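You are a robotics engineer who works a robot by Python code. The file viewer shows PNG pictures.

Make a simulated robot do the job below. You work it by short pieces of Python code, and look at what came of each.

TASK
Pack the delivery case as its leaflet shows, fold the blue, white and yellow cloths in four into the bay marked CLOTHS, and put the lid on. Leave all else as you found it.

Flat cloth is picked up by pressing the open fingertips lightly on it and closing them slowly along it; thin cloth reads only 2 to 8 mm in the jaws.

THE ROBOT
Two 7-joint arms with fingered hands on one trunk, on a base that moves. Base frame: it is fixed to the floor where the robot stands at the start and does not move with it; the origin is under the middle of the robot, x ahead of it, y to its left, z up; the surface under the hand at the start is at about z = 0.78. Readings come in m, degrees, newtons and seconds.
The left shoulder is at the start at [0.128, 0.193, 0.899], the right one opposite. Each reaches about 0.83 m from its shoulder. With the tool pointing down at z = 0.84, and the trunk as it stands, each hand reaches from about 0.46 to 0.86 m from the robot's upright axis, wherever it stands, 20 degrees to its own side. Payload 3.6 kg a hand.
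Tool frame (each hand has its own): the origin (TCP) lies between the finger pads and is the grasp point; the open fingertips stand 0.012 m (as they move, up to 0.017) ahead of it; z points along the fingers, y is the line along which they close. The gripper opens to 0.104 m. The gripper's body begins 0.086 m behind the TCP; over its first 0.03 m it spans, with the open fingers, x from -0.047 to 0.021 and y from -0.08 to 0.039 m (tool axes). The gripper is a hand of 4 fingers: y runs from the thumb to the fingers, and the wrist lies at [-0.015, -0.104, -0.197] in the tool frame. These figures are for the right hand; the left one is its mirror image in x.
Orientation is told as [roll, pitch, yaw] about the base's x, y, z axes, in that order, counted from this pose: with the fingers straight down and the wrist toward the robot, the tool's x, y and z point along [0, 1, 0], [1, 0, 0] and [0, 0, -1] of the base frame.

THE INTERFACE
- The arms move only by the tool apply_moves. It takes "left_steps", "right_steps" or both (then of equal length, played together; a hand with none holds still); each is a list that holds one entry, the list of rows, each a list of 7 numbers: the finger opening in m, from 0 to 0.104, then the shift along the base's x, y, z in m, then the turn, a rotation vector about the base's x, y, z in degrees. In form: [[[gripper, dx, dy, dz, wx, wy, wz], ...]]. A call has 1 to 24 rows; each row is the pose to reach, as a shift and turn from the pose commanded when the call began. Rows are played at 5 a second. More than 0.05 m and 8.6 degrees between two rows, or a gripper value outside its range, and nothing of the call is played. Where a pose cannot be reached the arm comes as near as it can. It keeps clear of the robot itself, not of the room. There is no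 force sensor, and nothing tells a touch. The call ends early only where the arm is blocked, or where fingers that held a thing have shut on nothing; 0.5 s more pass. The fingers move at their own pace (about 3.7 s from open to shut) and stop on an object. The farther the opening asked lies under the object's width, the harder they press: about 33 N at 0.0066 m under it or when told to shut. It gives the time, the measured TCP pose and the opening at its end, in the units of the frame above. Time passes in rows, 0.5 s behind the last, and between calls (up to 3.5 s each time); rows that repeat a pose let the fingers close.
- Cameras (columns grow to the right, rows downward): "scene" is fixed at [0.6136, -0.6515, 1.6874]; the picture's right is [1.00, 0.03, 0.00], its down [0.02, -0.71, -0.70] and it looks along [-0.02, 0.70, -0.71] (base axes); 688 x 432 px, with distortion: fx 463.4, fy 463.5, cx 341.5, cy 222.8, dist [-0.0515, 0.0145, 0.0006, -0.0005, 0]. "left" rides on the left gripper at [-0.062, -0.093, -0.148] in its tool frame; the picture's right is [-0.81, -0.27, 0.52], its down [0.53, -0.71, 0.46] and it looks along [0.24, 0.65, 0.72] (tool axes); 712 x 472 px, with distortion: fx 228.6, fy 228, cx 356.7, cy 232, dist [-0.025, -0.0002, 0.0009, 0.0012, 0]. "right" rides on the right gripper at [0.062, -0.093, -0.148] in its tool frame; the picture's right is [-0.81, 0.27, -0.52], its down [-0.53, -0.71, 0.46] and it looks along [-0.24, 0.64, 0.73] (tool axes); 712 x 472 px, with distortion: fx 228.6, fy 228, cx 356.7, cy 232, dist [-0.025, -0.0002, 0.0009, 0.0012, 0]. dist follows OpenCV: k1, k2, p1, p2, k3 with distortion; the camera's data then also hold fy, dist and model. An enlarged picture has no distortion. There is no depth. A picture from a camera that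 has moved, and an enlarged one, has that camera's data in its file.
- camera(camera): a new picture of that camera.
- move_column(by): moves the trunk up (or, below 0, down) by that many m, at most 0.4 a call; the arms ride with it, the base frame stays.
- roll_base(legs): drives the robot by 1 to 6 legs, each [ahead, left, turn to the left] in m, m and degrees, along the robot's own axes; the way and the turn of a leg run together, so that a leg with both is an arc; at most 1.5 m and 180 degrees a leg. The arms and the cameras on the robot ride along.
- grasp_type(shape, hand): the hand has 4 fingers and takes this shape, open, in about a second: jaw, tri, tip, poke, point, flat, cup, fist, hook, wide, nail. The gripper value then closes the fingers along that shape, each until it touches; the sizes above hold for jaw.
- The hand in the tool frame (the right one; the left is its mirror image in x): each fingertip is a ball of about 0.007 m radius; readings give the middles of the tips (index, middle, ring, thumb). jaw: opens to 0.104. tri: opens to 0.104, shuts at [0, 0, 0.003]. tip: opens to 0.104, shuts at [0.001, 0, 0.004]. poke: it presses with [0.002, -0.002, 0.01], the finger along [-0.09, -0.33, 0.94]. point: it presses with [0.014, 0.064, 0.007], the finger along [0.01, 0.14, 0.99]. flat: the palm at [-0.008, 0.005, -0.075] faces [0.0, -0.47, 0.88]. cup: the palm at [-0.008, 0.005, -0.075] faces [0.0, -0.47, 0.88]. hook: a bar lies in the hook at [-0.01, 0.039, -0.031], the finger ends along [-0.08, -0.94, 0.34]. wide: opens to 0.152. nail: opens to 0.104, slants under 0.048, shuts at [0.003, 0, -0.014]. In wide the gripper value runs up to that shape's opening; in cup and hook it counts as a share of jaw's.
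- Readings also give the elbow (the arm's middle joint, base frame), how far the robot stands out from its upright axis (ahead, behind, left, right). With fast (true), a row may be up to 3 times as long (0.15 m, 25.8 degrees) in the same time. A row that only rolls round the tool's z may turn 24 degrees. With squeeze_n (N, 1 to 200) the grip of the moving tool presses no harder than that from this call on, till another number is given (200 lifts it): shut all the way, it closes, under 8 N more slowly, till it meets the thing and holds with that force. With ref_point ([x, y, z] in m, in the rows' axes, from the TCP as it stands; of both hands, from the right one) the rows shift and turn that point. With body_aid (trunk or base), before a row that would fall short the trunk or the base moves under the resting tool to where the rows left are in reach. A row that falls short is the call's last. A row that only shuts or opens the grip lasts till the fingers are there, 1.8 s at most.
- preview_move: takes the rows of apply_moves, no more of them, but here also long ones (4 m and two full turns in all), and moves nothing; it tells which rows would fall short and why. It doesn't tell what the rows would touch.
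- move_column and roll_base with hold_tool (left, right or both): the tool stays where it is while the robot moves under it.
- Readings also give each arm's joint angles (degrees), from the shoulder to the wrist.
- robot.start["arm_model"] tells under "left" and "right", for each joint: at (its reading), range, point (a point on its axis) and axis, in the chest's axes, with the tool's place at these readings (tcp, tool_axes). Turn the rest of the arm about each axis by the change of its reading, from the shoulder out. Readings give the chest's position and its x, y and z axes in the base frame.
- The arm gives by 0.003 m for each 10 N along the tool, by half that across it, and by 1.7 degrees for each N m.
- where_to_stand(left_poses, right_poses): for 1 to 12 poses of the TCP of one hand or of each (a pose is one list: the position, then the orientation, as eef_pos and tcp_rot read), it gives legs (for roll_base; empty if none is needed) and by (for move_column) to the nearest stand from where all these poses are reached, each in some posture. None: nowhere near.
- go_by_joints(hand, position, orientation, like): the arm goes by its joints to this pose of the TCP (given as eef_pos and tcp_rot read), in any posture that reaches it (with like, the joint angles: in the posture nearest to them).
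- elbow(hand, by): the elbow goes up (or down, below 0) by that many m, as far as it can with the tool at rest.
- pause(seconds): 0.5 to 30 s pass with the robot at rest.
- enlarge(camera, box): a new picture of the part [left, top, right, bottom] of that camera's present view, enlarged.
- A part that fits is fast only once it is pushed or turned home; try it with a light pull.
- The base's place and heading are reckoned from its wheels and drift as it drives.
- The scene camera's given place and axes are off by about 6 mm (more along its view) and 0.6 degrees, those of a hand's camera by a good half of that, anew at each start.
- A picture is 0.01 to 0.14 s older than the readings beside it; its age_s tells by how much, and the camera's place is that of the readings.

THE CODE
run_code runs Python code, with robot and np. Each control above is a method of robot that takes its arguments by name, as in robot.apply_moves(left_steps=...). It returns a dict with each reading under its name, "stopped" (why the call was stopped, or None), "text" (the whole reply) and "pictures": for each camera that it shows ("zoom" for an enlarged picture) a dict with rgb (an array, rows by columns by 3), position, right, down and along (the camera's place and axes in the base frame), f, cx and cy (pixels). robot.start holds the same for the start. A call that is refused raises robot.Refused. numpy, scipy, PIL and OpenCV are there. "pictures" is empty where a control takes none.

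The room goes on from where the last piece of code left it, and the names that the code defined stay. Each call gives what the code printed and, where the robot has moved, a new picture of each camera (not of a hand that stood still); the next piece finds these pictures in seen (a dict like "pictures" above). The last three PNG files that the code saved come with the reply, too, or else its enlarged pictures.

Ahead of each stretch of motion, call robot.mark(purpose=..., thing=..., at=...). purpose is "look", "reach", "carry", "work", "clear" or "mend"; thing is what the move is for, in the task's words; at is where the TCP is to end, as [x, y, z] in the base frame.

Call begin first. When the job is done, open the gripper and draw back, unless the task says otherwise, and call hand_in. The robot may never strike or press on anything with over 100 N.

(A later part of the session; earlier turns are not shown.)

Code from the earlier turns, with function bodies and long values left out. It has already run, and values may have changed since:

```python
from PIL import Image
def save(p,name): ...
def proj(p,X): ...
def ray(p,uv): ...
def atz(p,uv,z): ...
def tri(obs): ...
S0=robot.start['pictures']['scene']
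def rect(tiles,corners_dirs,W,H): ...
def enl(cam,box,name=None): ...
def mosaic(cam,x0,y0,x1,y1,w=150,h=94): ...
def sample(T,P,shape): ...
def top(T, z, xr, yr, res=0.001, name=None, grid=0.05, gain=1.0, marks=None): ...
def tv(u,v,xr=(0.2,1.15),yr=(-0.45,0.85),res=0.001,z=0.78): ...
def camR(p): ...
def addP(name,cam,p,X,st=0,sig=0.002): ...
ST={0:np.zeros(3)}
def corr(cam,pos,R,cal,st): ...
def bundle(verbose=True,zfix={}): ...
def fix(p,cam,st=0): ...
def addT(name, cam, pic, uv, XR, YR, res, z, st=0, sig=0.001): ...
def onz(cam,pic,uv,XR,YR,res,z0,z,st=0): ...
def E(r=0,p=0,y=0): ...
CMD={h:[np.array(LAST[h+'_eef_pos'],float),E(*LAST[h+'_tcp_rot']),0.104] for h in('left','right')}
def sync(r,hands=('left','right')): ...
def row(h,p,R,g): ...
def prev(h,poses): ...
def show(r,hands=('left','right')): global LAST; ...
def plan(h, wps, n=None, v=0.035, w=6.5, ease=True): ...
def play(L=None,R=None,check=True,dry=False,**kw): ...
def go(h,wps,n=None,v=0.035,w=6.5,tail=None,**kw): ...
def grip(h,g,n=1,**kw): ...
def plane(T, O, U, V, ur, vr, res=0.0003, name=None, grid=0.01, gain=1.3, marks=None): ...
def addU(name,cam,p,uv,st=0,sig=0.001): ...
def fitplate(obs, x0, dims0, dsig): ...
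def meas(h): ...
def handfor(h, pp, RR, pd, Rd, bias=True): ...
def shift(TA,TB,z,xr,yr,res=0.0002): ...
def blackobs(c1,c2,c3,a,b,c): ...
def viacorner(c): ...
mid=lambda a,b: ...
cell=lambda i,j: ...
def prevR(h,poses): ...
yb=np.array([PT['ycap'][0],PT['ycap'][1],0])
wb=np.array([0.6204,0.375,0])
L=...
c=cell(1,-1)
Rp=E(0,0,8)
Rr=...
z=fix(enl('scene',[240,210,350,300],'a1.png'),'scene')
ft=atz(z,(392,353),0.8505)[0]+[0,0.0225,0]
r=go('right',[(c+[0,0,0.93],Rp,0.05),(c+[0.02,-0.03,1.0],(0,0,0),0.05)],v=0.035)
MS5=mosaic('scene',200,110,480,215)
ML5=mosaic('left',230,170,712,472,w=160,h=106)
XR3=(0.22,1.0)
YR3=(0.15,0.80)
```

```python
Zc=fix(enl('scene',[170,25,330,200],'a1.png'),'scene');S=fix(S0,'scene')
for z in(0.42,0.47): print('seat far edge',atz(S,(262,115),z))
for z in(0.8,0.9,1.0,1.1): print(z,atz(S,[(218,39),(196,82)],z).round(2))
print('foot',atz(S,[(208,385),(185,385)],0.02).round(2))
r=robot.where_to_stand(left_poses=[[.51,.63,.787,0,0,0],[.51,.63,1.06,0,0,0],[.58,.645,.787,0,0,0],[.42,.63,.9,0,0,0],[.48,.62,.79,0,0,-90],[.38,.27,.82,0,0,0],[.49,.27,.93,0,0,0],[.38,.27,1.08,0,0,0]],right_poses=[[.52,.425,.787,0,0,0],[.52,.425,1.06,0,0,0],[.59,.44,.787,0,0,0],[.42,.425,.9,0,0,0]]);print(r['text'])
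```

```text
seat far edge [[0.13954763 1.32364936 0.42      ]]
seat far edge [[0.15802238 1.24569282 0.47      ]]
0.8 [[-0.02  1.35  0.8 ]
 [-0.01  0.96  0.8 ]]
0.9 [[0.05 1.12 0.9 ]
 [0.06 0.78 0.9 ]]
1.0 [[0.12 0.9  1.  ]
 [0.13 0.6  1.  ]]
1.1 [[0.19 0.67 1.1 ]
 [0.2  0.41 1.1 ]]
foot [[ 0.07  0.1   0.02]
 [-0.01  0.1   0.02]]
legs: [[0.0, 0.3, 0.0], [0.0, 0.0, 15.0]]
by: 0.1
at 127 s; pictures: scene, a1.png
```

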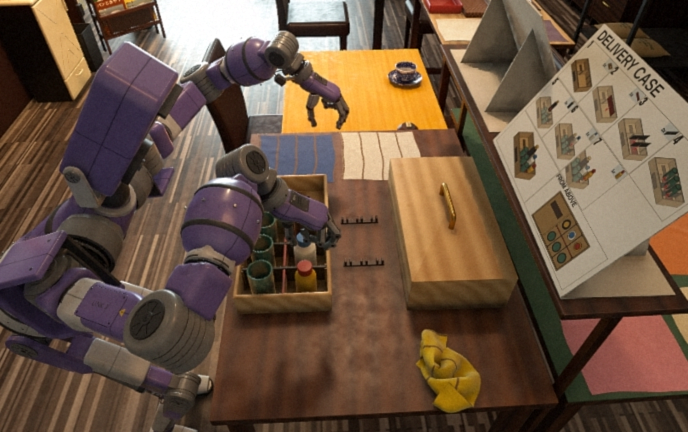

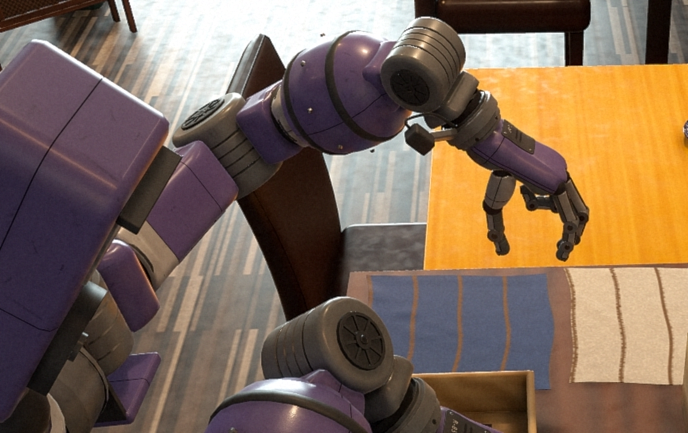

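```python
def em(h,B,poses): return prevR(h,[(np.array(p)-[B[0],B[1],0],E(*e)) for p,e in poses])
for B in[(-0.05,0.38),(-0.08,0.36),(-0.08,0.44)]:
    print(B)
    print(' L fold',em('left',B,[([.515,.635,.787],(0,0,0)),([.45,.635,1.06],(0,0,0)),([.55,.635,1.04],(0,0,0)),([.42,.635,.9],(0,0,0)),([.55,.635,.8],(0,0,0)),([.57,.65,.787],(0,0,0))]))
    print(' R fold',em('right',B,[([.53,.42,.787],(0,0,0)),([.45,.42,1.06],(0,0,0)),([.55,.42,1.04],(0,0,0)),([.42,.42,.9],(0,0,0)),([.55,.42,.8],(0,0,0)),([.585,.435,.787],(0,0,0))]))
    print(' L bay',em('left',B,[([.48,.625,.787],(0,0,-90)),([.48,.55,1.08],(0,0,-90)),([.42,.3,1.1],(0,0,5)),([.37,.27,1.03],(0,0,5)),([.49,.27,.92],(0,0,5)),([.38,.27,.81],(0,0,5))]))
    print(' R bay -90',em('right',B,[([.48,.42,.787],(0,0,-90)),([.48,.45,1.08],(0,0,-90)),([.42,.3,1.1],(0,0,5)),([.49,.27,1.03],(0,0,5)),([.37,.27,.92],(0,0,5)),([.48,.27,.81],(0,0,5))]))
    print(' R +90',em('right',B,[([.48,.42,.787],(0,0,90)),([.48,.45,1.08],(0,0,45))]))
```

```text
(-0.05, 0.38)
 L fold every row is in reach
 R fold every row is in reach
 L bay left hand would fall short: row 3, 4, 5, 6 (row 3: the arm would meet the other arm; short by 0.075 m and 28.0 degrees; another posture of the arm reaches the last pose; with body_aid the robot looks for a place from which the rows are in reach)
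 R bay -90 right hand would fall short: row 2, 3 (row 2: joint 2, 6 at its end (1 is at the shoulder); short by 0.073 m and 0.0 degrees; another posture of the arm reaches the last pose; with body_aid the robot looks for a place from which the rows are in reach)
 R +90 right hand would fall short: row 1, 2 (row 1: joint 7 at its end (1 is at the shoulder); short by 0.067 m and 27.0 degrees; another posture of the arm reaches the last pose; with body_aid the robot looks for a place from which the rows are in reach)
(-0.08, 0.36)
 L fold every row is in reach
 R fold every row is in reach
 L bay left hand would fall short: row 3, 4, 5, 6 (row 3: the arm would meet the other arm; short by 0.043 m and 16.0 degrees; another posture of the arm reaches the last pose; with body_aid the robot looks for a place from which the rows are in reach)
 R bay -90 right hand would fall short: row 2, 3 (row 2: the arm would meet the robot's body; short by 0.204 m and 0.0 degrees; another posture of the arm reaches the last pose; with body_aid the robot looks for a place from which the rows are in reach)
 R +90 right hand would fall short: row 1, 2 (row 1: joint 7 at its end (1 is at the shoulder); short by 0.074 m and 29.0 degrees; another posture of the arm reaches the last pose; with body_aid the robot looks for a place from which the rows are in reach)
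(-0.08, 0.44)
 L fold every row is in reach
 R fold every row is in reach
 L bay left hand would fall short: row 3, 4, 5, 6 (row 3: the arm would meet the other arm; short by 0.087 m and 32.0 degrees; another posture of the arm reaches the last pose; with body_aid the robot looks for a place from which the rows are in reach)
 R bay -90 right hand would fall short: row 2, 3 (row 2: the arm would meet the robot's body; short by 0.032 m and 0.0 degrees; another posture of the arm reaches the last pose; with body_aid the robot looks for a place from which the rows are in reach)
 R +90 right hand would fall short: row 1, 2 (row 1: joint 7 at its end (1 is at the shoulder); short by 0.077 m and 33.0 degrees; another posture of the arm reaches the last pose; with body_aid the robot looks for a place from which the rows are in reach)
at 127 s; pictures: scene
```

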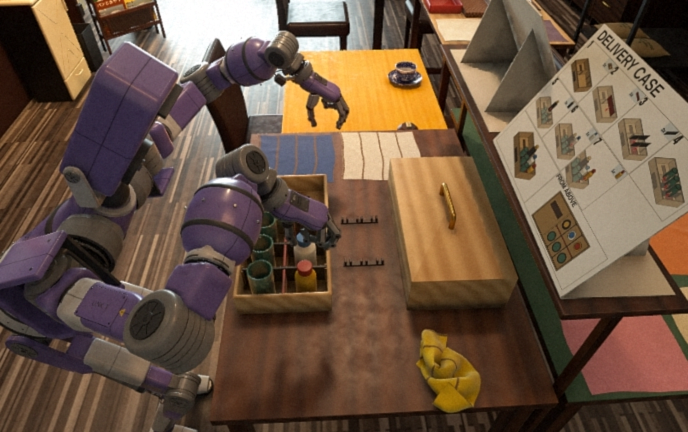

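```python
def em2(B,poses,park):
    L=[row('left',np.array(p)-[B[0],B[1],0],E(*e),.05) for p,e in poses];R=[row('right',np.array(park),E(0,0,0),.05)]*len(L)
    return robot.preview_move(left_steps=[L],right_steps=[R])['text'].split('left fingertips')[0].strip()
for B in[(-0.05,0.38),(-0.07,0.34),(-0.05,0.32)]:
  for yw_ in(5,-10):
    print(B,yw_,em2(B,[([.48,.625,.787],(0,0,-90)),([.48,.55,1.08],(0,0,-90)),([.42,.3,1.1],(0,0,yw_)),([.37,.27,1.03],(0,0,yw_)),([.49,.27,.92],(0,0,yw_)),([.38,.27,.81],(0,0,yw_))],[.5,-.36,1.0]))
  print(' R fold',em('right',B,[([.53,.42,.787],(0,0,0)),([.45,.42,1.06],(0,0,0)),([.55,.42,1.04],(0,0,0)),([.42,.42,.9],(0,0,0)),([.55,.42,.8],(0,0,0)),([.585,.435,.787],(0,0,0))]))
```

```text
(-0.05, 0.38) 5 every row is in reach
(-0.05, 0.38) -10 every row is in reach
 R fold every row is in reach
(-0.07, 0.34) 5 every row is in reach
(-0.07, 0.34) -10 every row is in reach
 R fold every row is in reach
(-0.05, 0.32) 5 left hand would fall short: row 4 (row 4: the arm would meet the robot's body; short by 0.061 m and 0.0 degrees; another posture of the arm reaches the last pose; with body_aid the robot looks for a place from which the rows are in reach)
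(-0.05, 0.32) -10 every row is in reach
 R fold every row is in reach
at 127 s; pictures: scene
```

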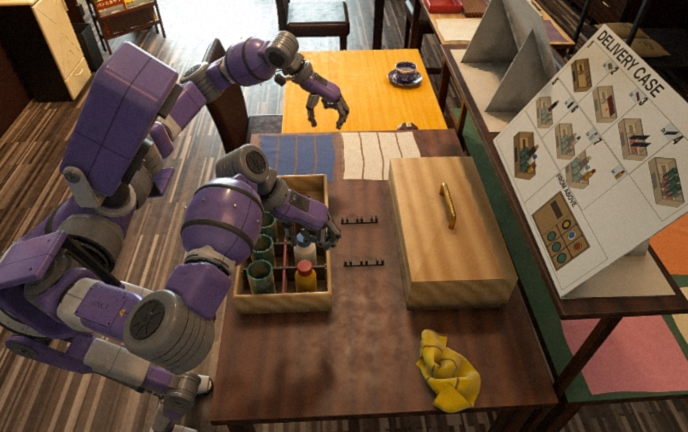

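```python
robot.mark(purpose='reach',thing='blue cloth',at=[0.53,0.42,0.787])
r=robot.roll_base(legs=[[-0.07,0.36,0]]);show(r);sync(r)
MR6=mosaic('right',0,0,430,472,w=200,h=132);ML6=mosaic('left',280,0,712,472,w=200,h=132)
ST[1]=np.zeros(3)
XR4=(0.25,0.9);YR4=(0.1,0.72)
top(fix(MR6,'right',1),0.78,XR4,YR4,res=0.0006,name='t1.png',gain=1.2)
top(fix(ML6,'left',1),0.78,XR4,YR4,res=0.0006,name='t2.png',gain=1.2)
top(fix(MS5,'scene'),0.78,XR4,YR4,res=0.0006,name='t3.png',gain=1.2);
```

```text
t 130.4 stopped: None base [-0.0711, 0.3624, 0.0] chest [0.0081, 0.3656, 1.0404]
  left [0.4582, 0.7667, 0.9912] [-0.2, -0.2, 0.2] w 0.0495 q [135.1, 78.6, -70.1, 100.5, 83.2, -83.0, 21.6] el [0.109, 0.859, 1.052]
  right [0.4519, 0.3262, 1.0012] [0.0, -0.1, 0.4] w 0.0507 q [146.8, 31.4, -81.2, 110.7, -103.4, 94.7, -102.6] el [0.287, 0.036, 1.13]
at 130 s; pictures: scene, right, left, t1.png, t2.png, t3.png
```

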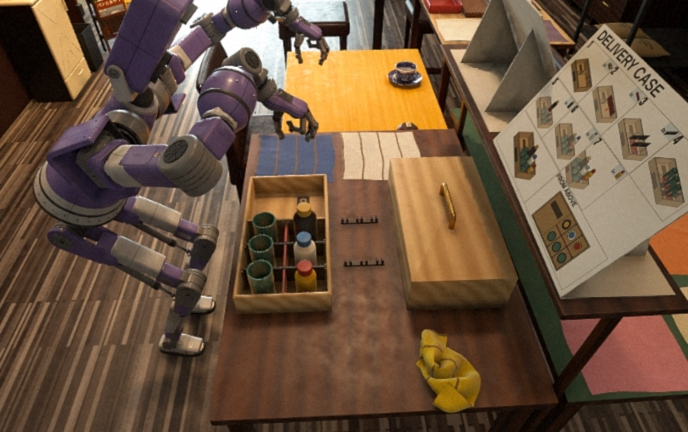

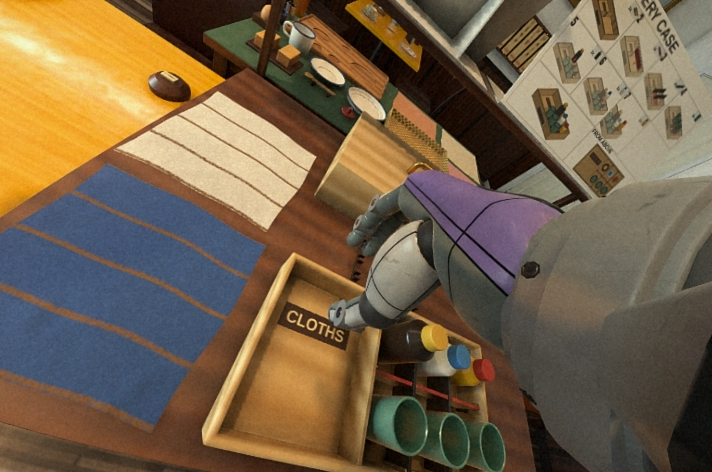

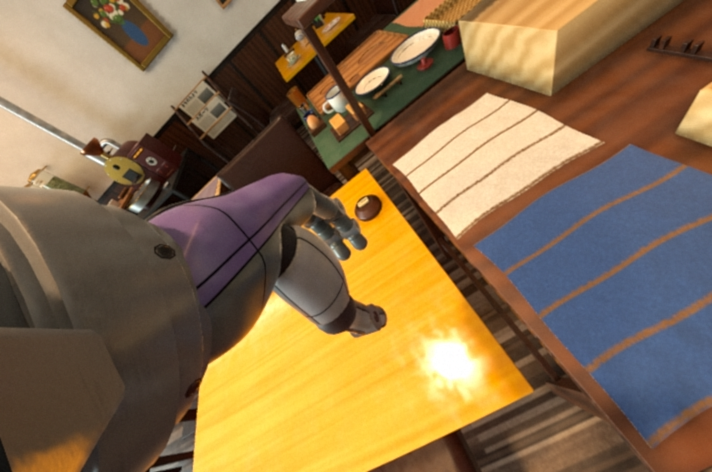

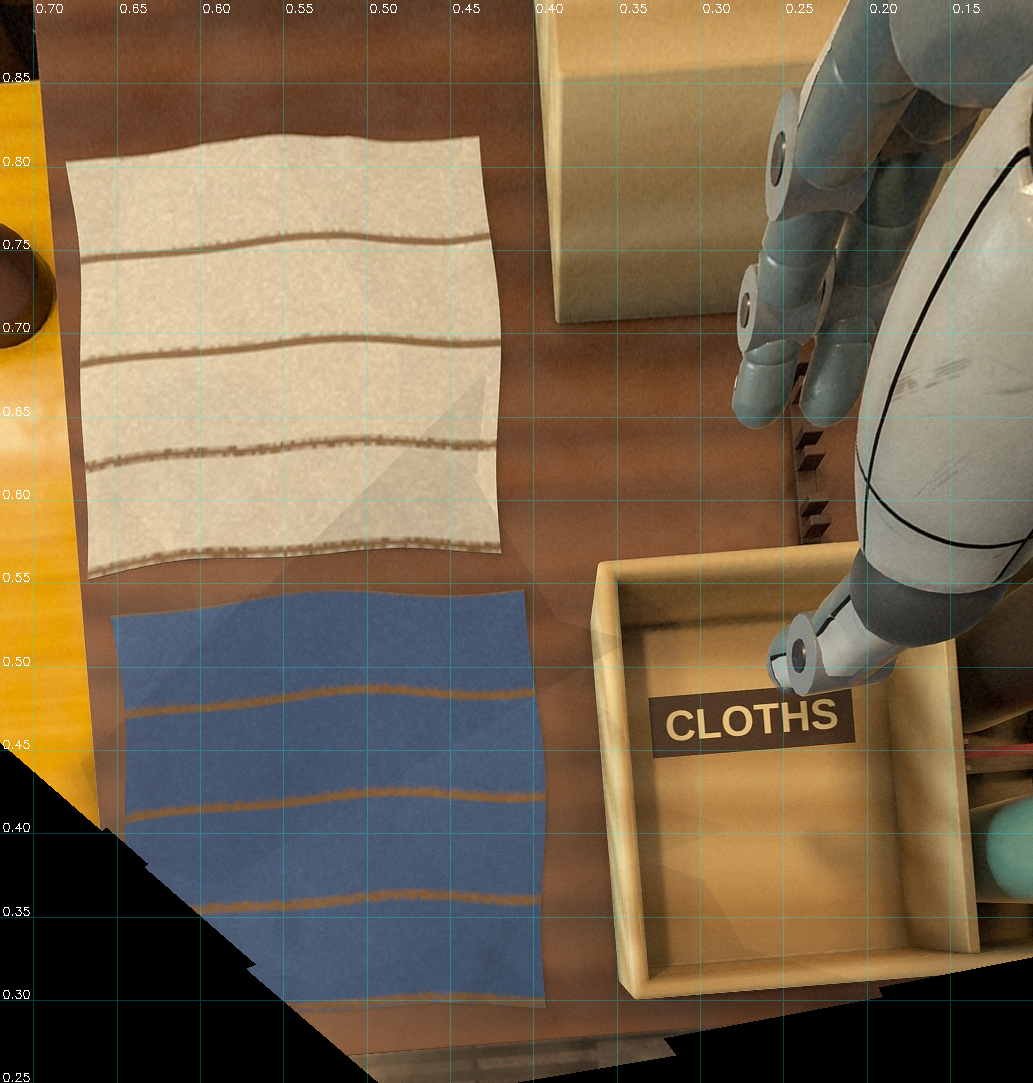

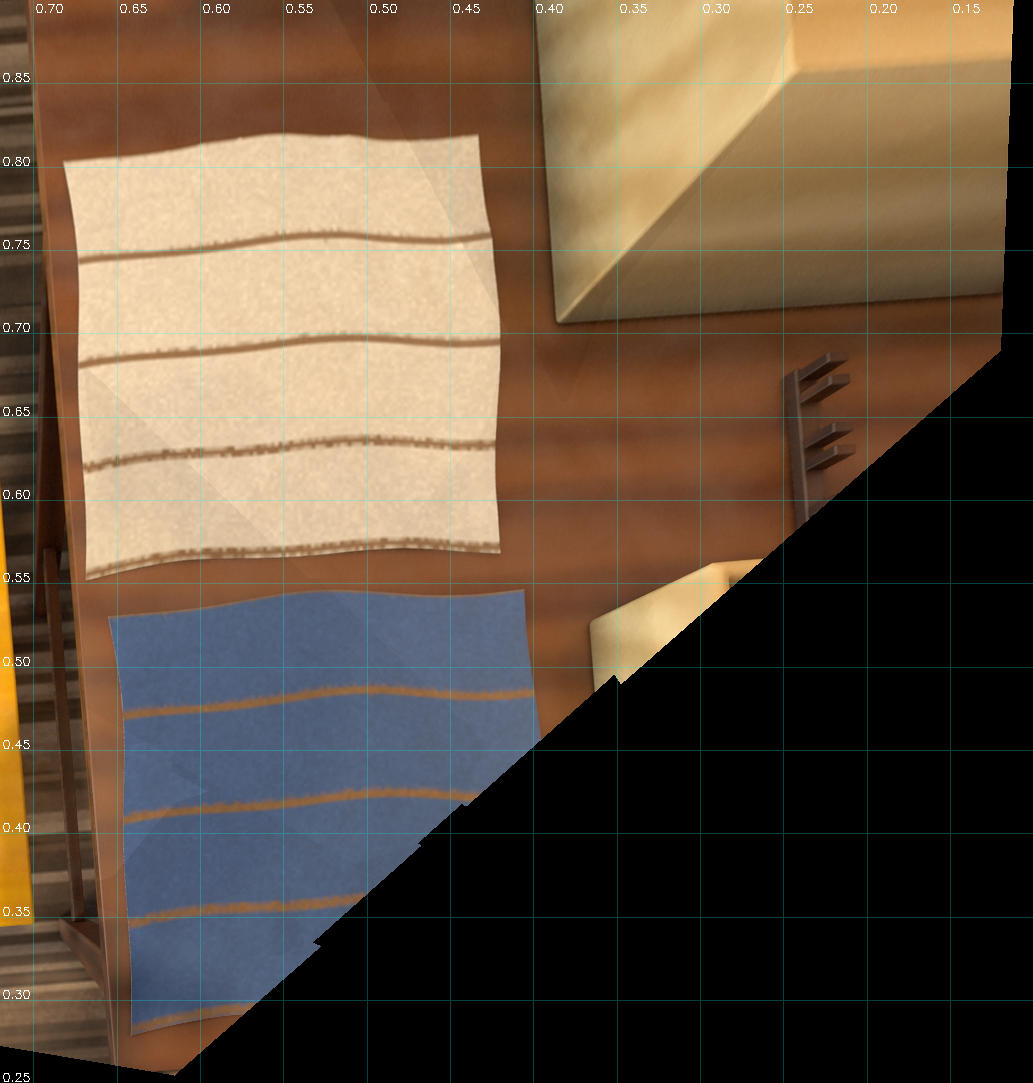

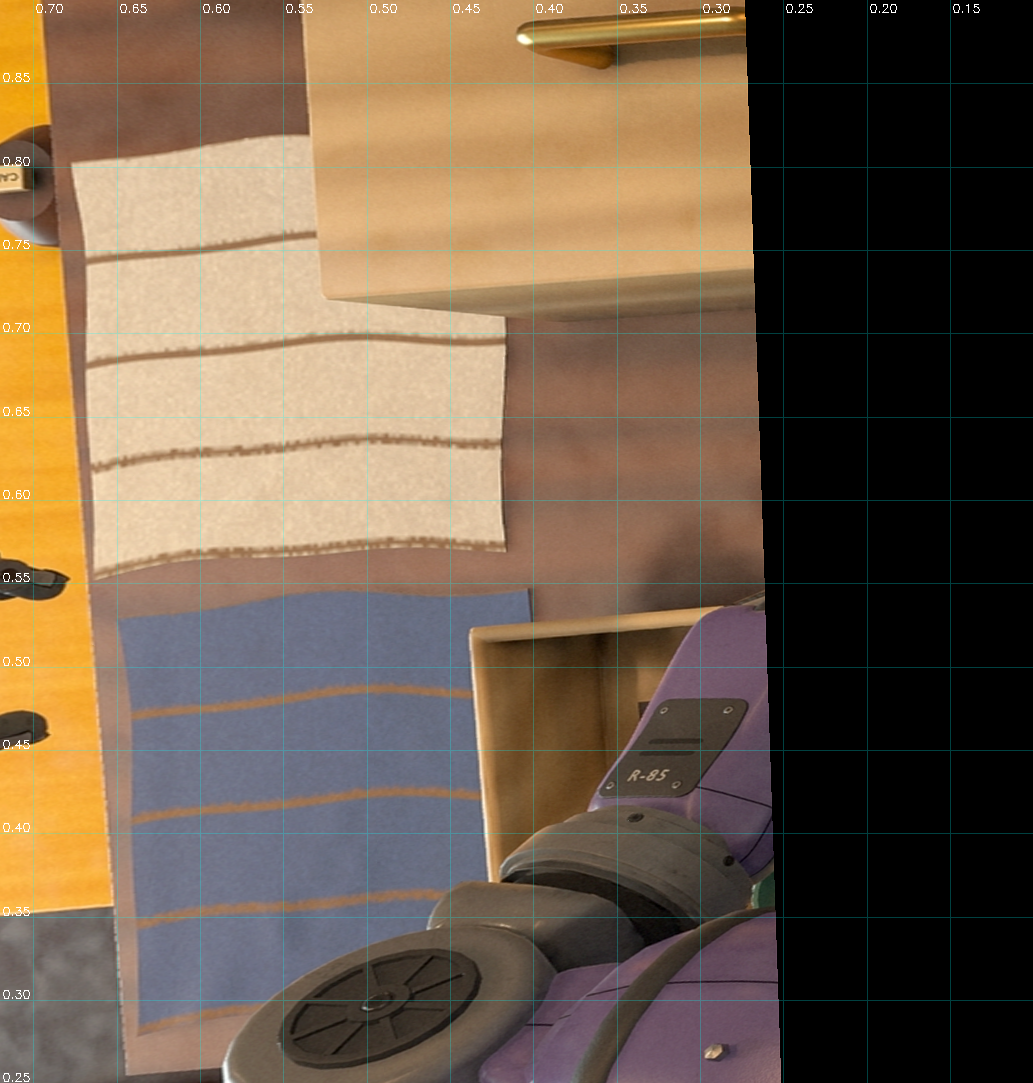

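```python
def both(wl,wr,v=0.035,w=6.5,n=None,**kw):
    N=max(len(plan('left',wl,n,v,w)),len(plan('right',wr,n,v,w)))
    return play(L=plan('left',wl,N,v,w),R=plan('right',wr,N,v,w),**kw)
def both_rows(rl,rr,**kw): return play(L=rl,R=rr,**kw)
V=lambda *a:np.array(a,float)
gl=V(0.506,0.632,0.787);gr=V(0.5185,0.4255,0.787);Rc=E(0,0,3.5)
robot.mark(purpose='reach',thing='blue cloth',at=gl.tolist())
r=both([(gl+[-0.005,0.01,0.07],Rc,0.026),(gl+[0,0,0.012],Rc,0.026),(gl,Rc,0.026)],[(gr+[-0.005,0.0,0.10],Rc,0.026),(gr+[0,0,0.012],Rc,0.026),(gr,Rc,0.026)],v=0.03)
print(r['left_fingertips'],r['right_fingertips'])
enl('left',[290,220,440,370],'a1.png');enl('right',[270,220,420,370],'a2.png');
```

```text
t 133.3 stopped: None base [-0.0712, 0.3626, 0.0] chest [0.0065, 0.3659, 1.0411]
  left [0.506, 0.632, 0.7924] [-0.1, -0.3, 3.3] w 0.0246 q [113.3, 64.5, -81.5, 111.0, 53.4, -65.7, 56.2] el [0.18, 0.828, 0.997]
  right [0.5181, 0.4266, 0.7919] [0.3, -0.4, 3.4] w 0.025 q [126.0, 13.6, -97.0, 93.0, -128.1, 75.8, -96.6] el [0.334, 0.129, 1.023]
  err left [0.  0.  5.4] [-0.1 -0.3 -0.2]
  err right [-0.4  1.1  4.9] [ 0.3 -0.4 -0.1]
[[-0.0078, 0.0201, 0.004], [0.0092, 0.0194, 0.0037], [0.0253, -0.0074, -0.055], [0.001, -0.0212, 0.003]] [[0.0085, 0.0186, 0.0034], [-0.0091, 0.0207, 0.0045], [-0.0257, -0.0068, -0.0545], [-0.0016, -0.0218, 0.0028]]
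at 133 s; pictures: scene, right, left, a1.png, a2.png
```

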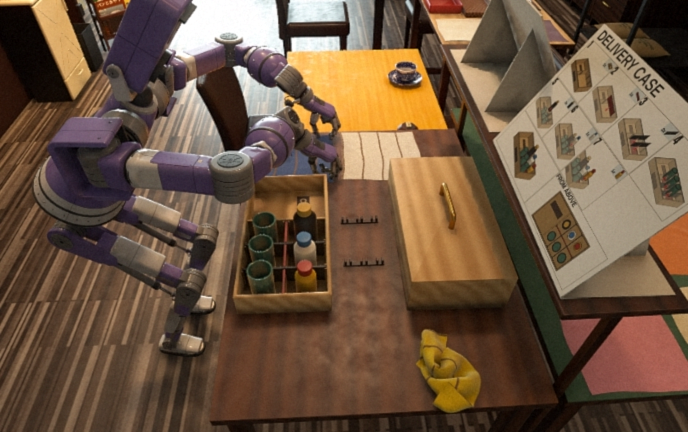

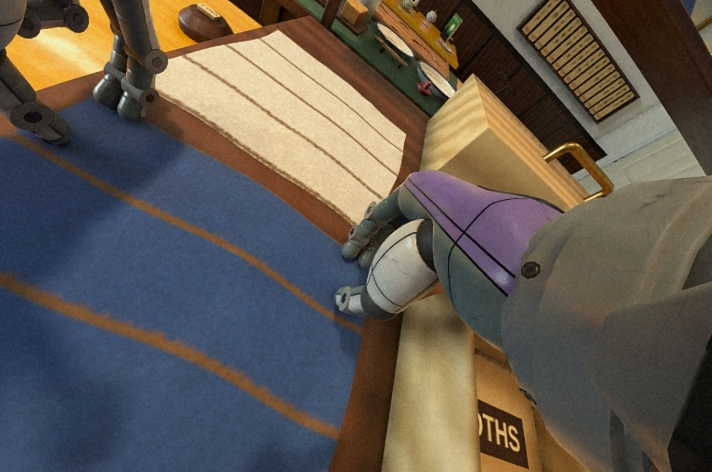

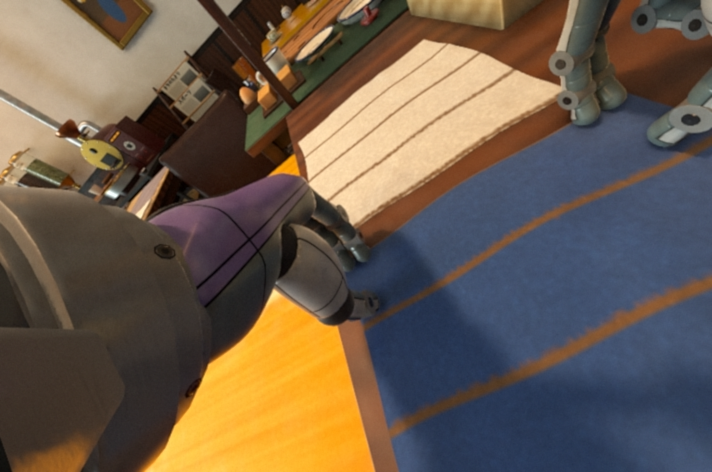

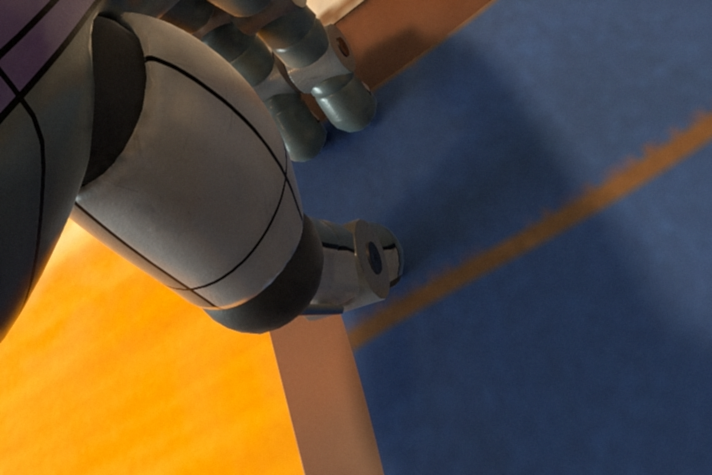

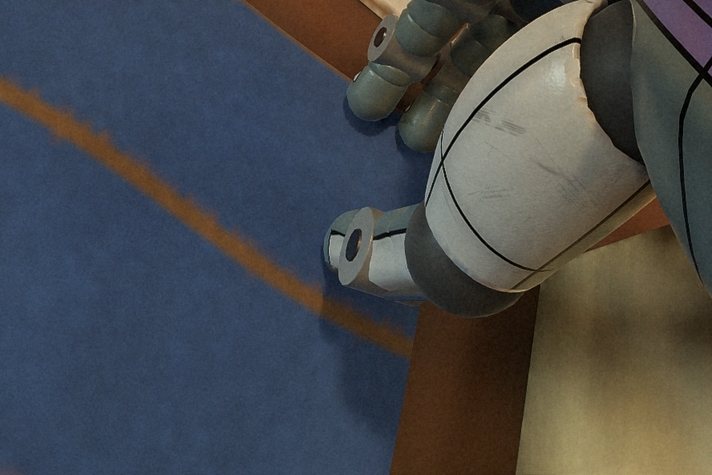

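```python
gl[2]=gr[2]=0.7892
r=both_rows([(gl,Rc,g) for g in(0.02,0.014,0,0,0)],[(gr,Rc,g) for g in(0.02,0.014,0,0,0)],squeeze_n=30,check=False)
print(r['left_fingertips'],r['right_fingertips'])
robot.mark(purpose='work',thing='blue cloth',at=(gl+[0,0,0.06]).tolist())
r=both([(gl+[-0.008,0,0.05],Rc,0)],[(gr+[-0.008,0,0.05],Rc,0)],v=0.018)
print(r['left_fingertips'],r['right_fingertips'])
enl('left',[290,220,440,370],'a1.png');enl('right',[270,220,420,370],'a2.png');enl('left',[520,0,712,160],'a3.png');
```

```text
t 136.0 stopped: None base [-0.0712, 0.3626, 0.0] chest [0.007, 0.3658, 1.0409]
  left [0.5056, 0.6311, 0.7924] [-0.2, -0.3, 3.2] w 0.0 q [113.3, 64.6, -81.4, 111.2, 53.5, -65.7, 56.3] el [0.18, 0.829, 0.997]
  right [0.5182, 0.4263, 0.7916] [0.3, -0.2, 3.4] w 0.0 q [126.0, 13.6, -97.0, 93.0, -127.9, 75.9, -96.7] el [0.334, 0.129, 1.023]
  err left [-0.4 -0.9  3.2] [-0.2 -0.3 -0.3]
  err right [-0.3  0.8  2.4] [ 0.3 -0.2 -0.1]
[[-0.0066, 0.0086, 0.0037], [0.0099, -0.0001, 0.0], [0.0251, -0.004, -0.0665], [-0.0014, 0.0068, -0.0024]] [[0.0087, 0.0021, 0.0034], [-0.0096, -0.0009, 0.0027], [-0.0248, -0.0054, -0.0635], [0.0, 0.0001, 0.0032]]
t 137.5 stopped: None base [-0.0712, 0.3626, 0.0] chest [0.0081, 0.3662, 1.0397]
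  left [0.4978, 0.6324, 0.8389] [0.0, 0.0, 3.3] w 0.0 q [120.1, 65.9, -80.7, 113.6, 59.5, -71.2, 54.5] el [0.176, 0.832, 1.015]
  right [0.5106, 0.4256, 0.8396] [0.1, 0.0, 3.4] w 0.0 q [130.7, 14.5, -93.5, 95.6, -122.7, 80.2, -98.2] el [0.333, 0.124, 1.049]
  err left [-0.2  0.4 -0.3] [ 0.   0.  -0.2]
  err right [0.1 0.1 0.4] [ 0.1  0.  -0.1]
[[-0.0118, 0.0049, 0.0033], [0.0099, -0.0001, 0.0], [0.0251, -0.004, -0.0665], [-0.003, 0.0068, -0.0025]] [[0.009, 0.0038, 0.0052], [-0.0089, 0.0004, 0.0025], [-0.0248, -0.0054, -0.0635], [0.0011, -0.0022, 0.0021]]
at 138 s; pictures: scene, right, left, a1.png, a2.png, a3.png
```

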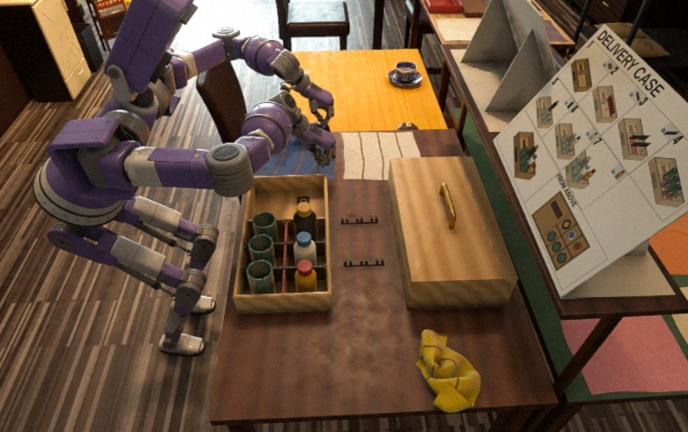

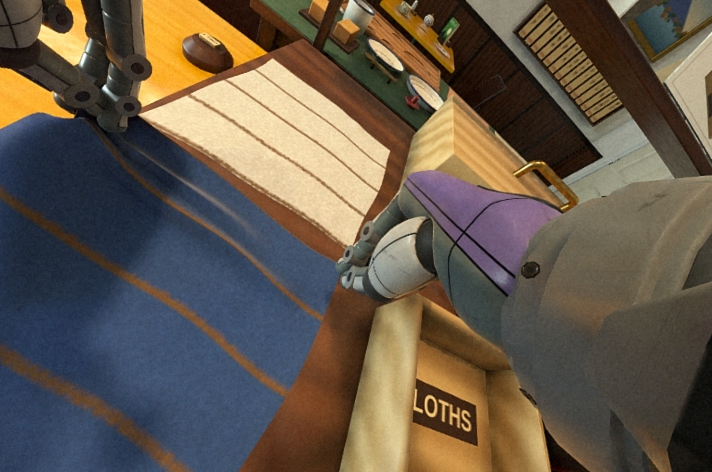

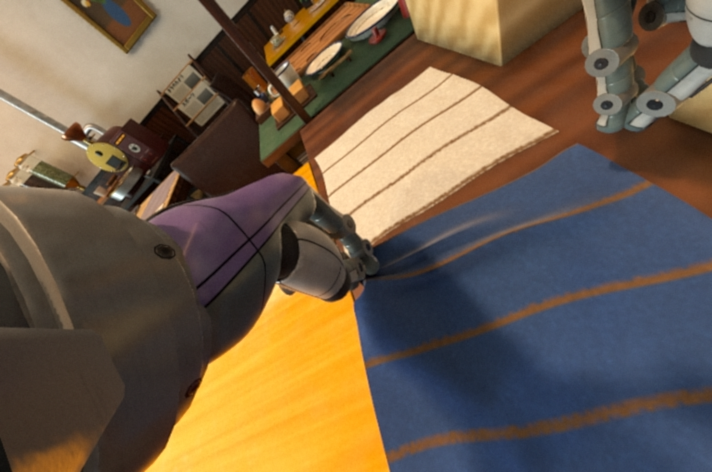

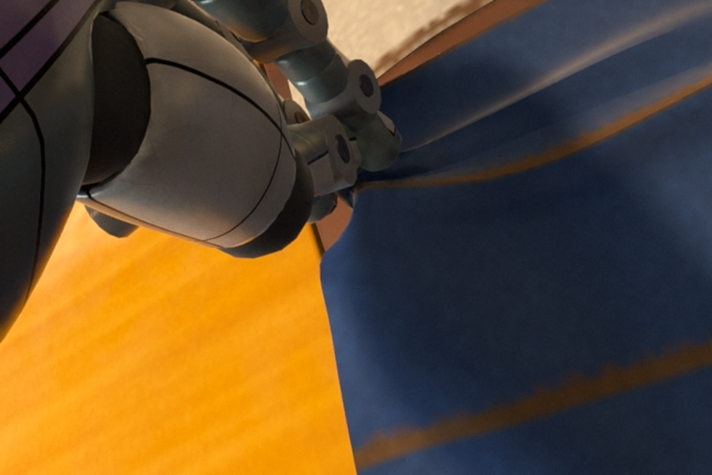

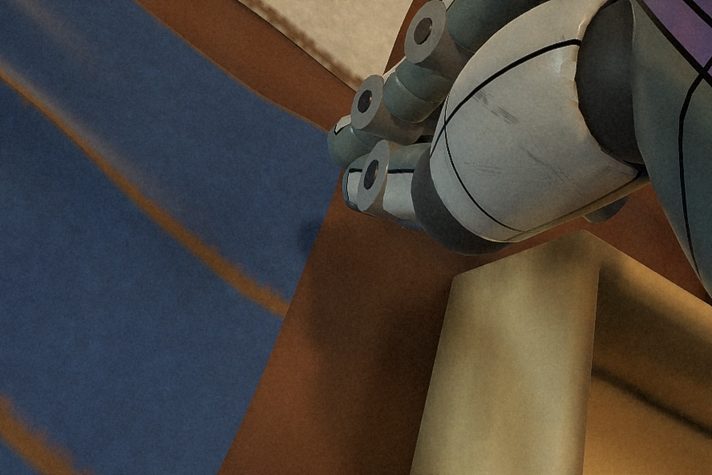

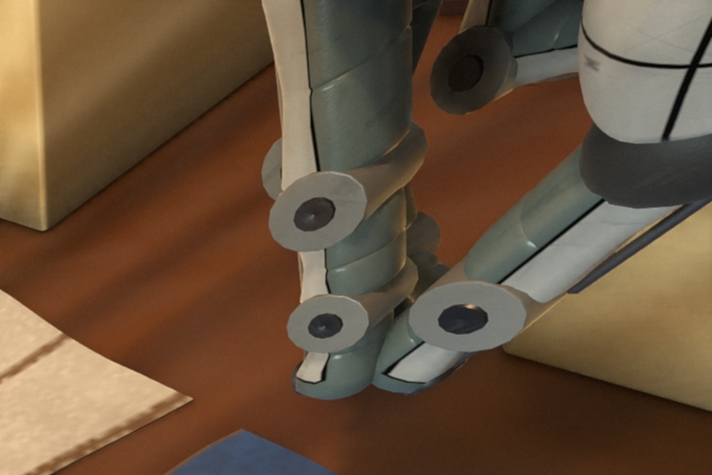

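```python
def tops(z,xr,yr,cams=('left','right','scene'),res=0.0005,st=1,grid=0.02,gain=1.2,marks=None):
    outs=[]
    for cam in cams:
        p=robot.camera(camera=cam)['pictures'][cam];q=fix(p,cam,st)
        gx,gy=np.meshgrid(np.linspace(*xr,12),np.linspace(*yr,12));P=np.stack([gx.ravel(),gy.ravel(),np.full(gx.size,z)],1)
        ok=((P-q['position'])@q['along'])/np.linalg.norm(P-q['position'],axis=1)>0.4
        uv=proj(q,P[ok]);H,W=p['rgb'].shape[:2]
        x0,y0=np.clip(uv.min(0)-4,0,[W-50,H-40]).astype(int);x1,y1=np.clip(uv.max(0)+4,[50,40],[W,H]).astype(int)
        w,h=(115,72) if cam=='scene' else (220,146)
        x0=min(x0,W-w);y0=min(y0,H-h)
        M=mosaic(cam,x0,y0,x1,y1,w=w,h=h)
        outs.append(top(fix(M,cam,st),z,xr,yr,res=res,grid=grid,gain=gain,marks=marks))
        Image.fromarray(outs[-1]).save('t_%s.png'%cam)
    return outs
tops(0.78,(0.26,0.60),(0.34,0.70));
```

```text
at 139 s; pictures: t_left.png, t_right.png, t_scene.png
```

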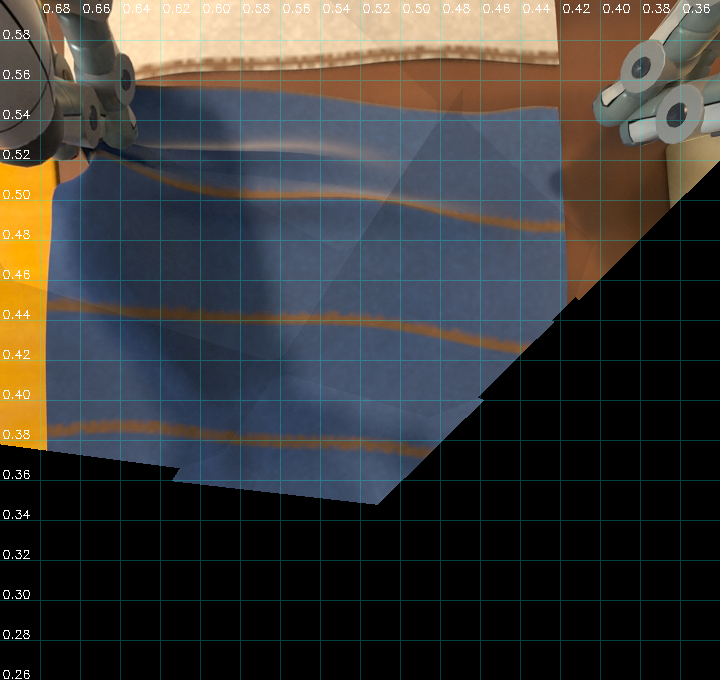

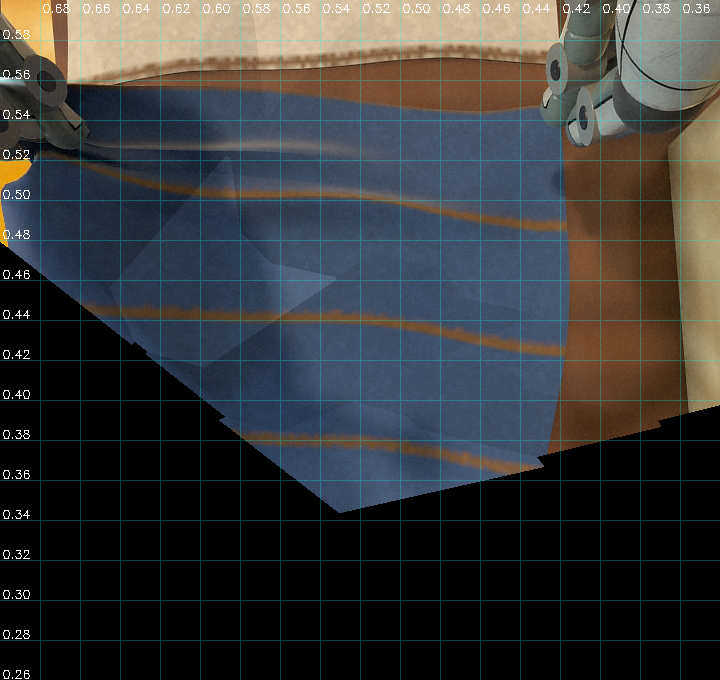

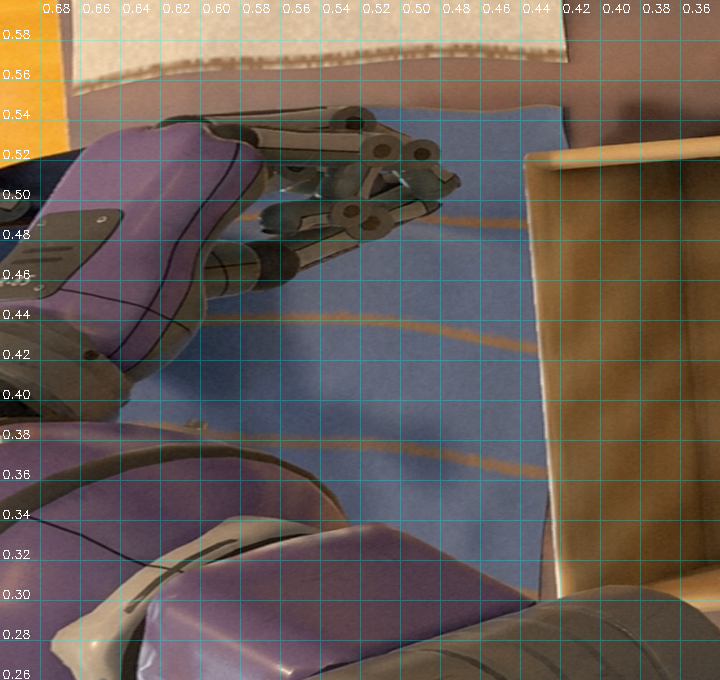

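```python
gr=V(0.514,0.444,0.787)
robot.mark(purpose='mend',thing='blue cloth',at=gr.tolist())
r=robot.grasp_type(shape='jaw',hand='right');CMD['right'][2]=0.104
r=go('right',[(gr+[0,0,0.02],Rc,0.033)],n=11)
r=play(R=[(gr+[0,0,z],Rc,0.033) for z in(0.01,0.003,0)]+[(gr,Rc,g) for g in(0.026,0.02,0.014,0,0,0)],squeeze_n=20,check=False);print(r['right_fingertips'])
r=go('right',[(gr+[-0.005,-0.008,0.052],Rc,0)],v=0.018);print(r['right_fingertips'])
enl('right',[270,220,420,370],'a2.png');enl('left',[500,0,692,160],'a3.png');
```

```text
t 142.1 stopped: None base [-0.0712, 0.3626, 0.0] chest [0.008, 0.3662, 1.0398]
  right [0.5137, 0.4446, 0.8073] [0.1, 0.0, 3.4] w 0.0328 q [127.6, 10.8, -95.6, 91.7, -125.9, 78.1, -96.6] el [0.336, 0.144, 1.031]
  err right [-0.3  0.6  0.3] [ 0.1  0.  -0.1]
t 145.0 stopped: None base [-0.0712, 0.3626, 0.0] chest [0.0076, 0.366, 1.0398]
  right [0.5147, 0.4446, 0.7903] [0.2, -0.3, 3.4] w 0.0062 q [126.0, 10.6, -96.9, 91.3, -128.1, 76.7, -95.6] el [0.336, 0.145, 1.022]
  err right [0.7 0.6 3.3] [ 0.2 -0.3 -0.1]
[[0.0067, 0.0072, 0.002], [-0.0108, 0.0071, 0.0021], [-0.0269, 0.0061, 0.0004], [-0.0015, 0.0028, -0.0032]]
t 146.5 stopped: None base [-0.0712, 0.3626, 0.0] chest [0.008, 0.3662, 1.0398]
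  right [0.5088, 0.4363, 0.8394] [0.1, 0.0, 3.5] w 0.0016 q [130.7, 12.7, -93.4, 94.4, -122.8, 80.5, -97.7] el [0.335, 0.134, 1.049]
  err right [-0.2  0.3  0.4] [0.1 0.  0. ]
[[0.0059, 0.0069, 0.0039], [-0.0109, 0.0067, 0.003], [-0.0274, 0.0041, 0.0006], [-0.0004, 0.0044, -0.0018]]
at 147 s; pictures: scene, right, a2.png, a3.png
```

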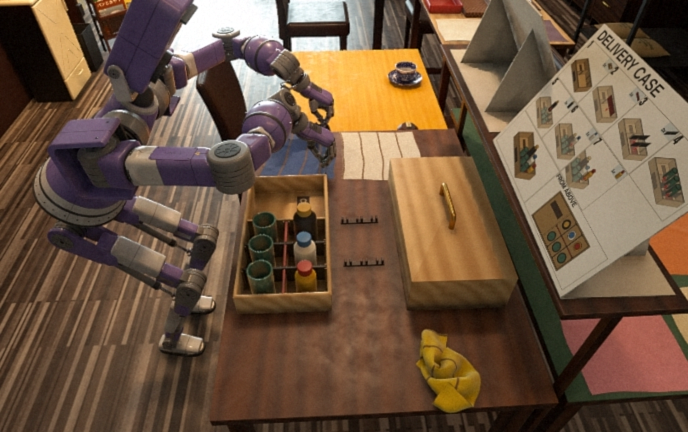

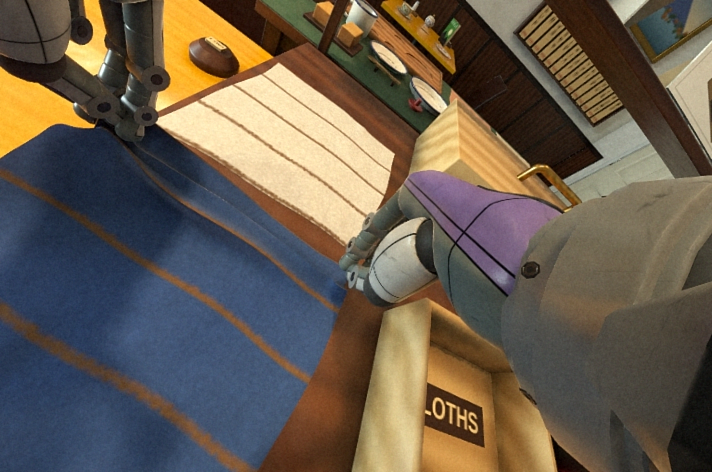

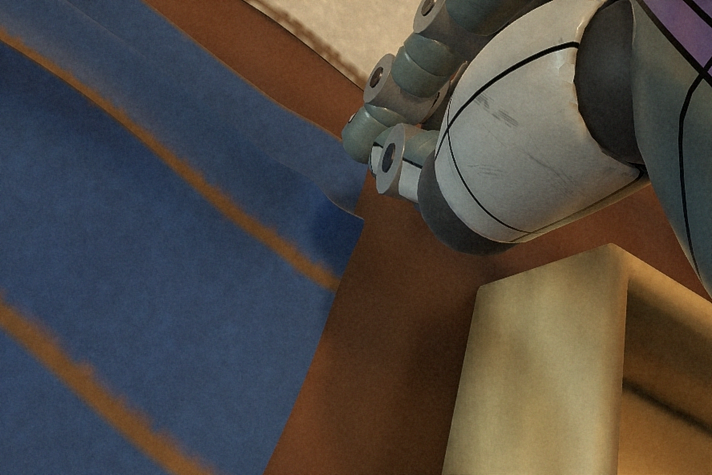

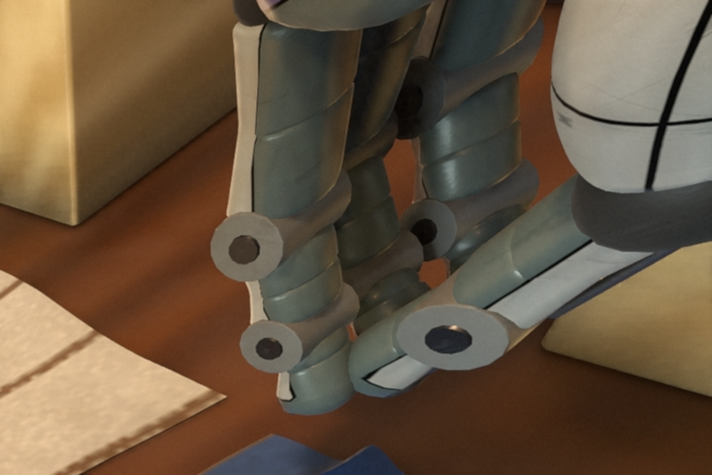

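```python
tops(0.781,(0.42,0.60),(0.38,0.56),res=0.0003,cams=('left','right'),grid=0.01);enl('scene',[290,115,370,185],'a1.png');
```

```text
at 149 s; pictures: t_left.png, t_right.png, a1.png
```

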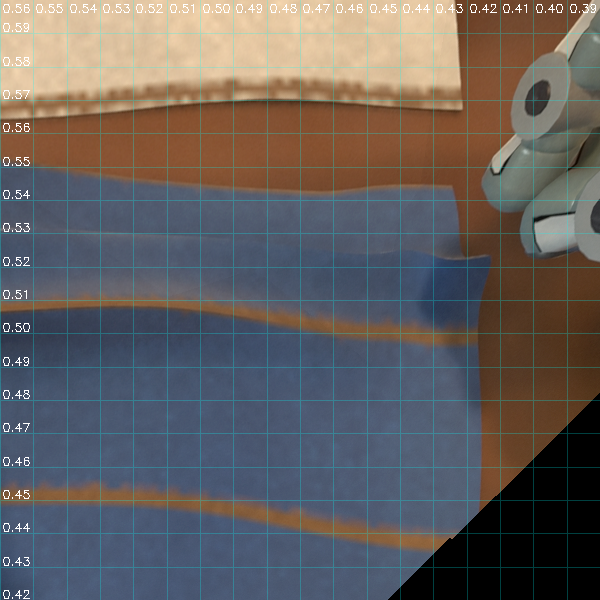

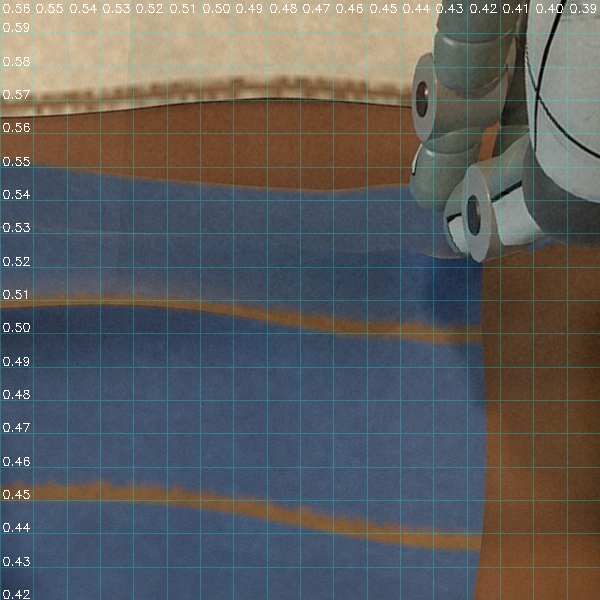

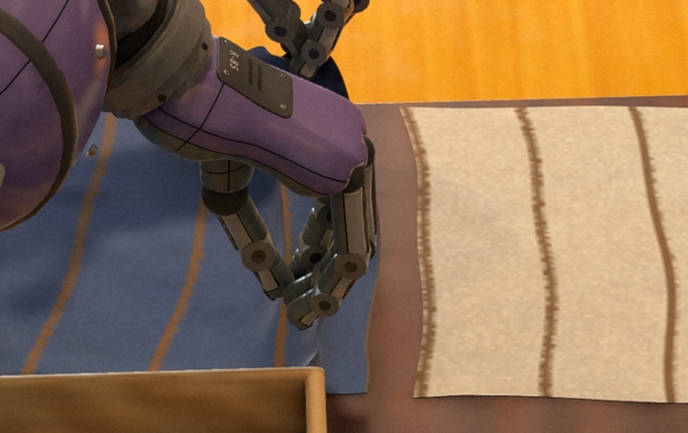

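```python
def sweep(xf,Rh,g0,z,step=0.004):
    # fingertips stay at xf while the thumb sweeps toward them
    d=Rh.apply([1,0,0]);rows=[]
    for g in list(np.arange(g0-step,0.011,-step))+[0,0,0]:
        gg=g if g>0 else 0.004
        p=np.array([xf[0],xf[1],z])-d*(gg/2+0.007);rows.append((p,Rh,float(g)))
    return np.array([xf[0],xf[1],z])-d*(g0/2+0.007),rows
p0,rows=sweep((0.535,0.447),Rc,0.046,0.7882)
robot.mark(purpose='mend',thing='blue cloth',at=p0.tolist())
Rr=plan('right',[(p0+[0,0,0.012],Rc,0.046)],n=7)+[(p0+[0,0,0.004],Rc,0.046),(p0,Rc,0.046)]
r=play(R=Rr+rows,squeeze_n=20);print(r['right_fingertips'])
enl('right',[270,220,420,370],'a2.png');enl('left',[500,40,692,200],'a3.png');
```

```text
t 153.2 stopped: None base [-0.0712, 0.3626, 0.0] chest [0.0076, 0.3661, 1.0398]
  right [0.5253, 0.4474, 0.7905] [0.2, -0.2, 3.5] w 0.009 q [125.9, 9.6, -96.7, 88.1, -127.4, 75.5, -97.7] el [0.337, 0.151, 1.021]
  err right [-0.7  0.9  2.3] [ 0.2 -0.2  0. ]
[[0.0065, 0.0098, 0.0037], [-0.0104, 0.0102, 0.002], [-0.0279, 0.0092, -0.0004], [0.001, -0.0022, -0.0011]]
at 153 s; pictures: scene, right, a2.png, a3.png
```

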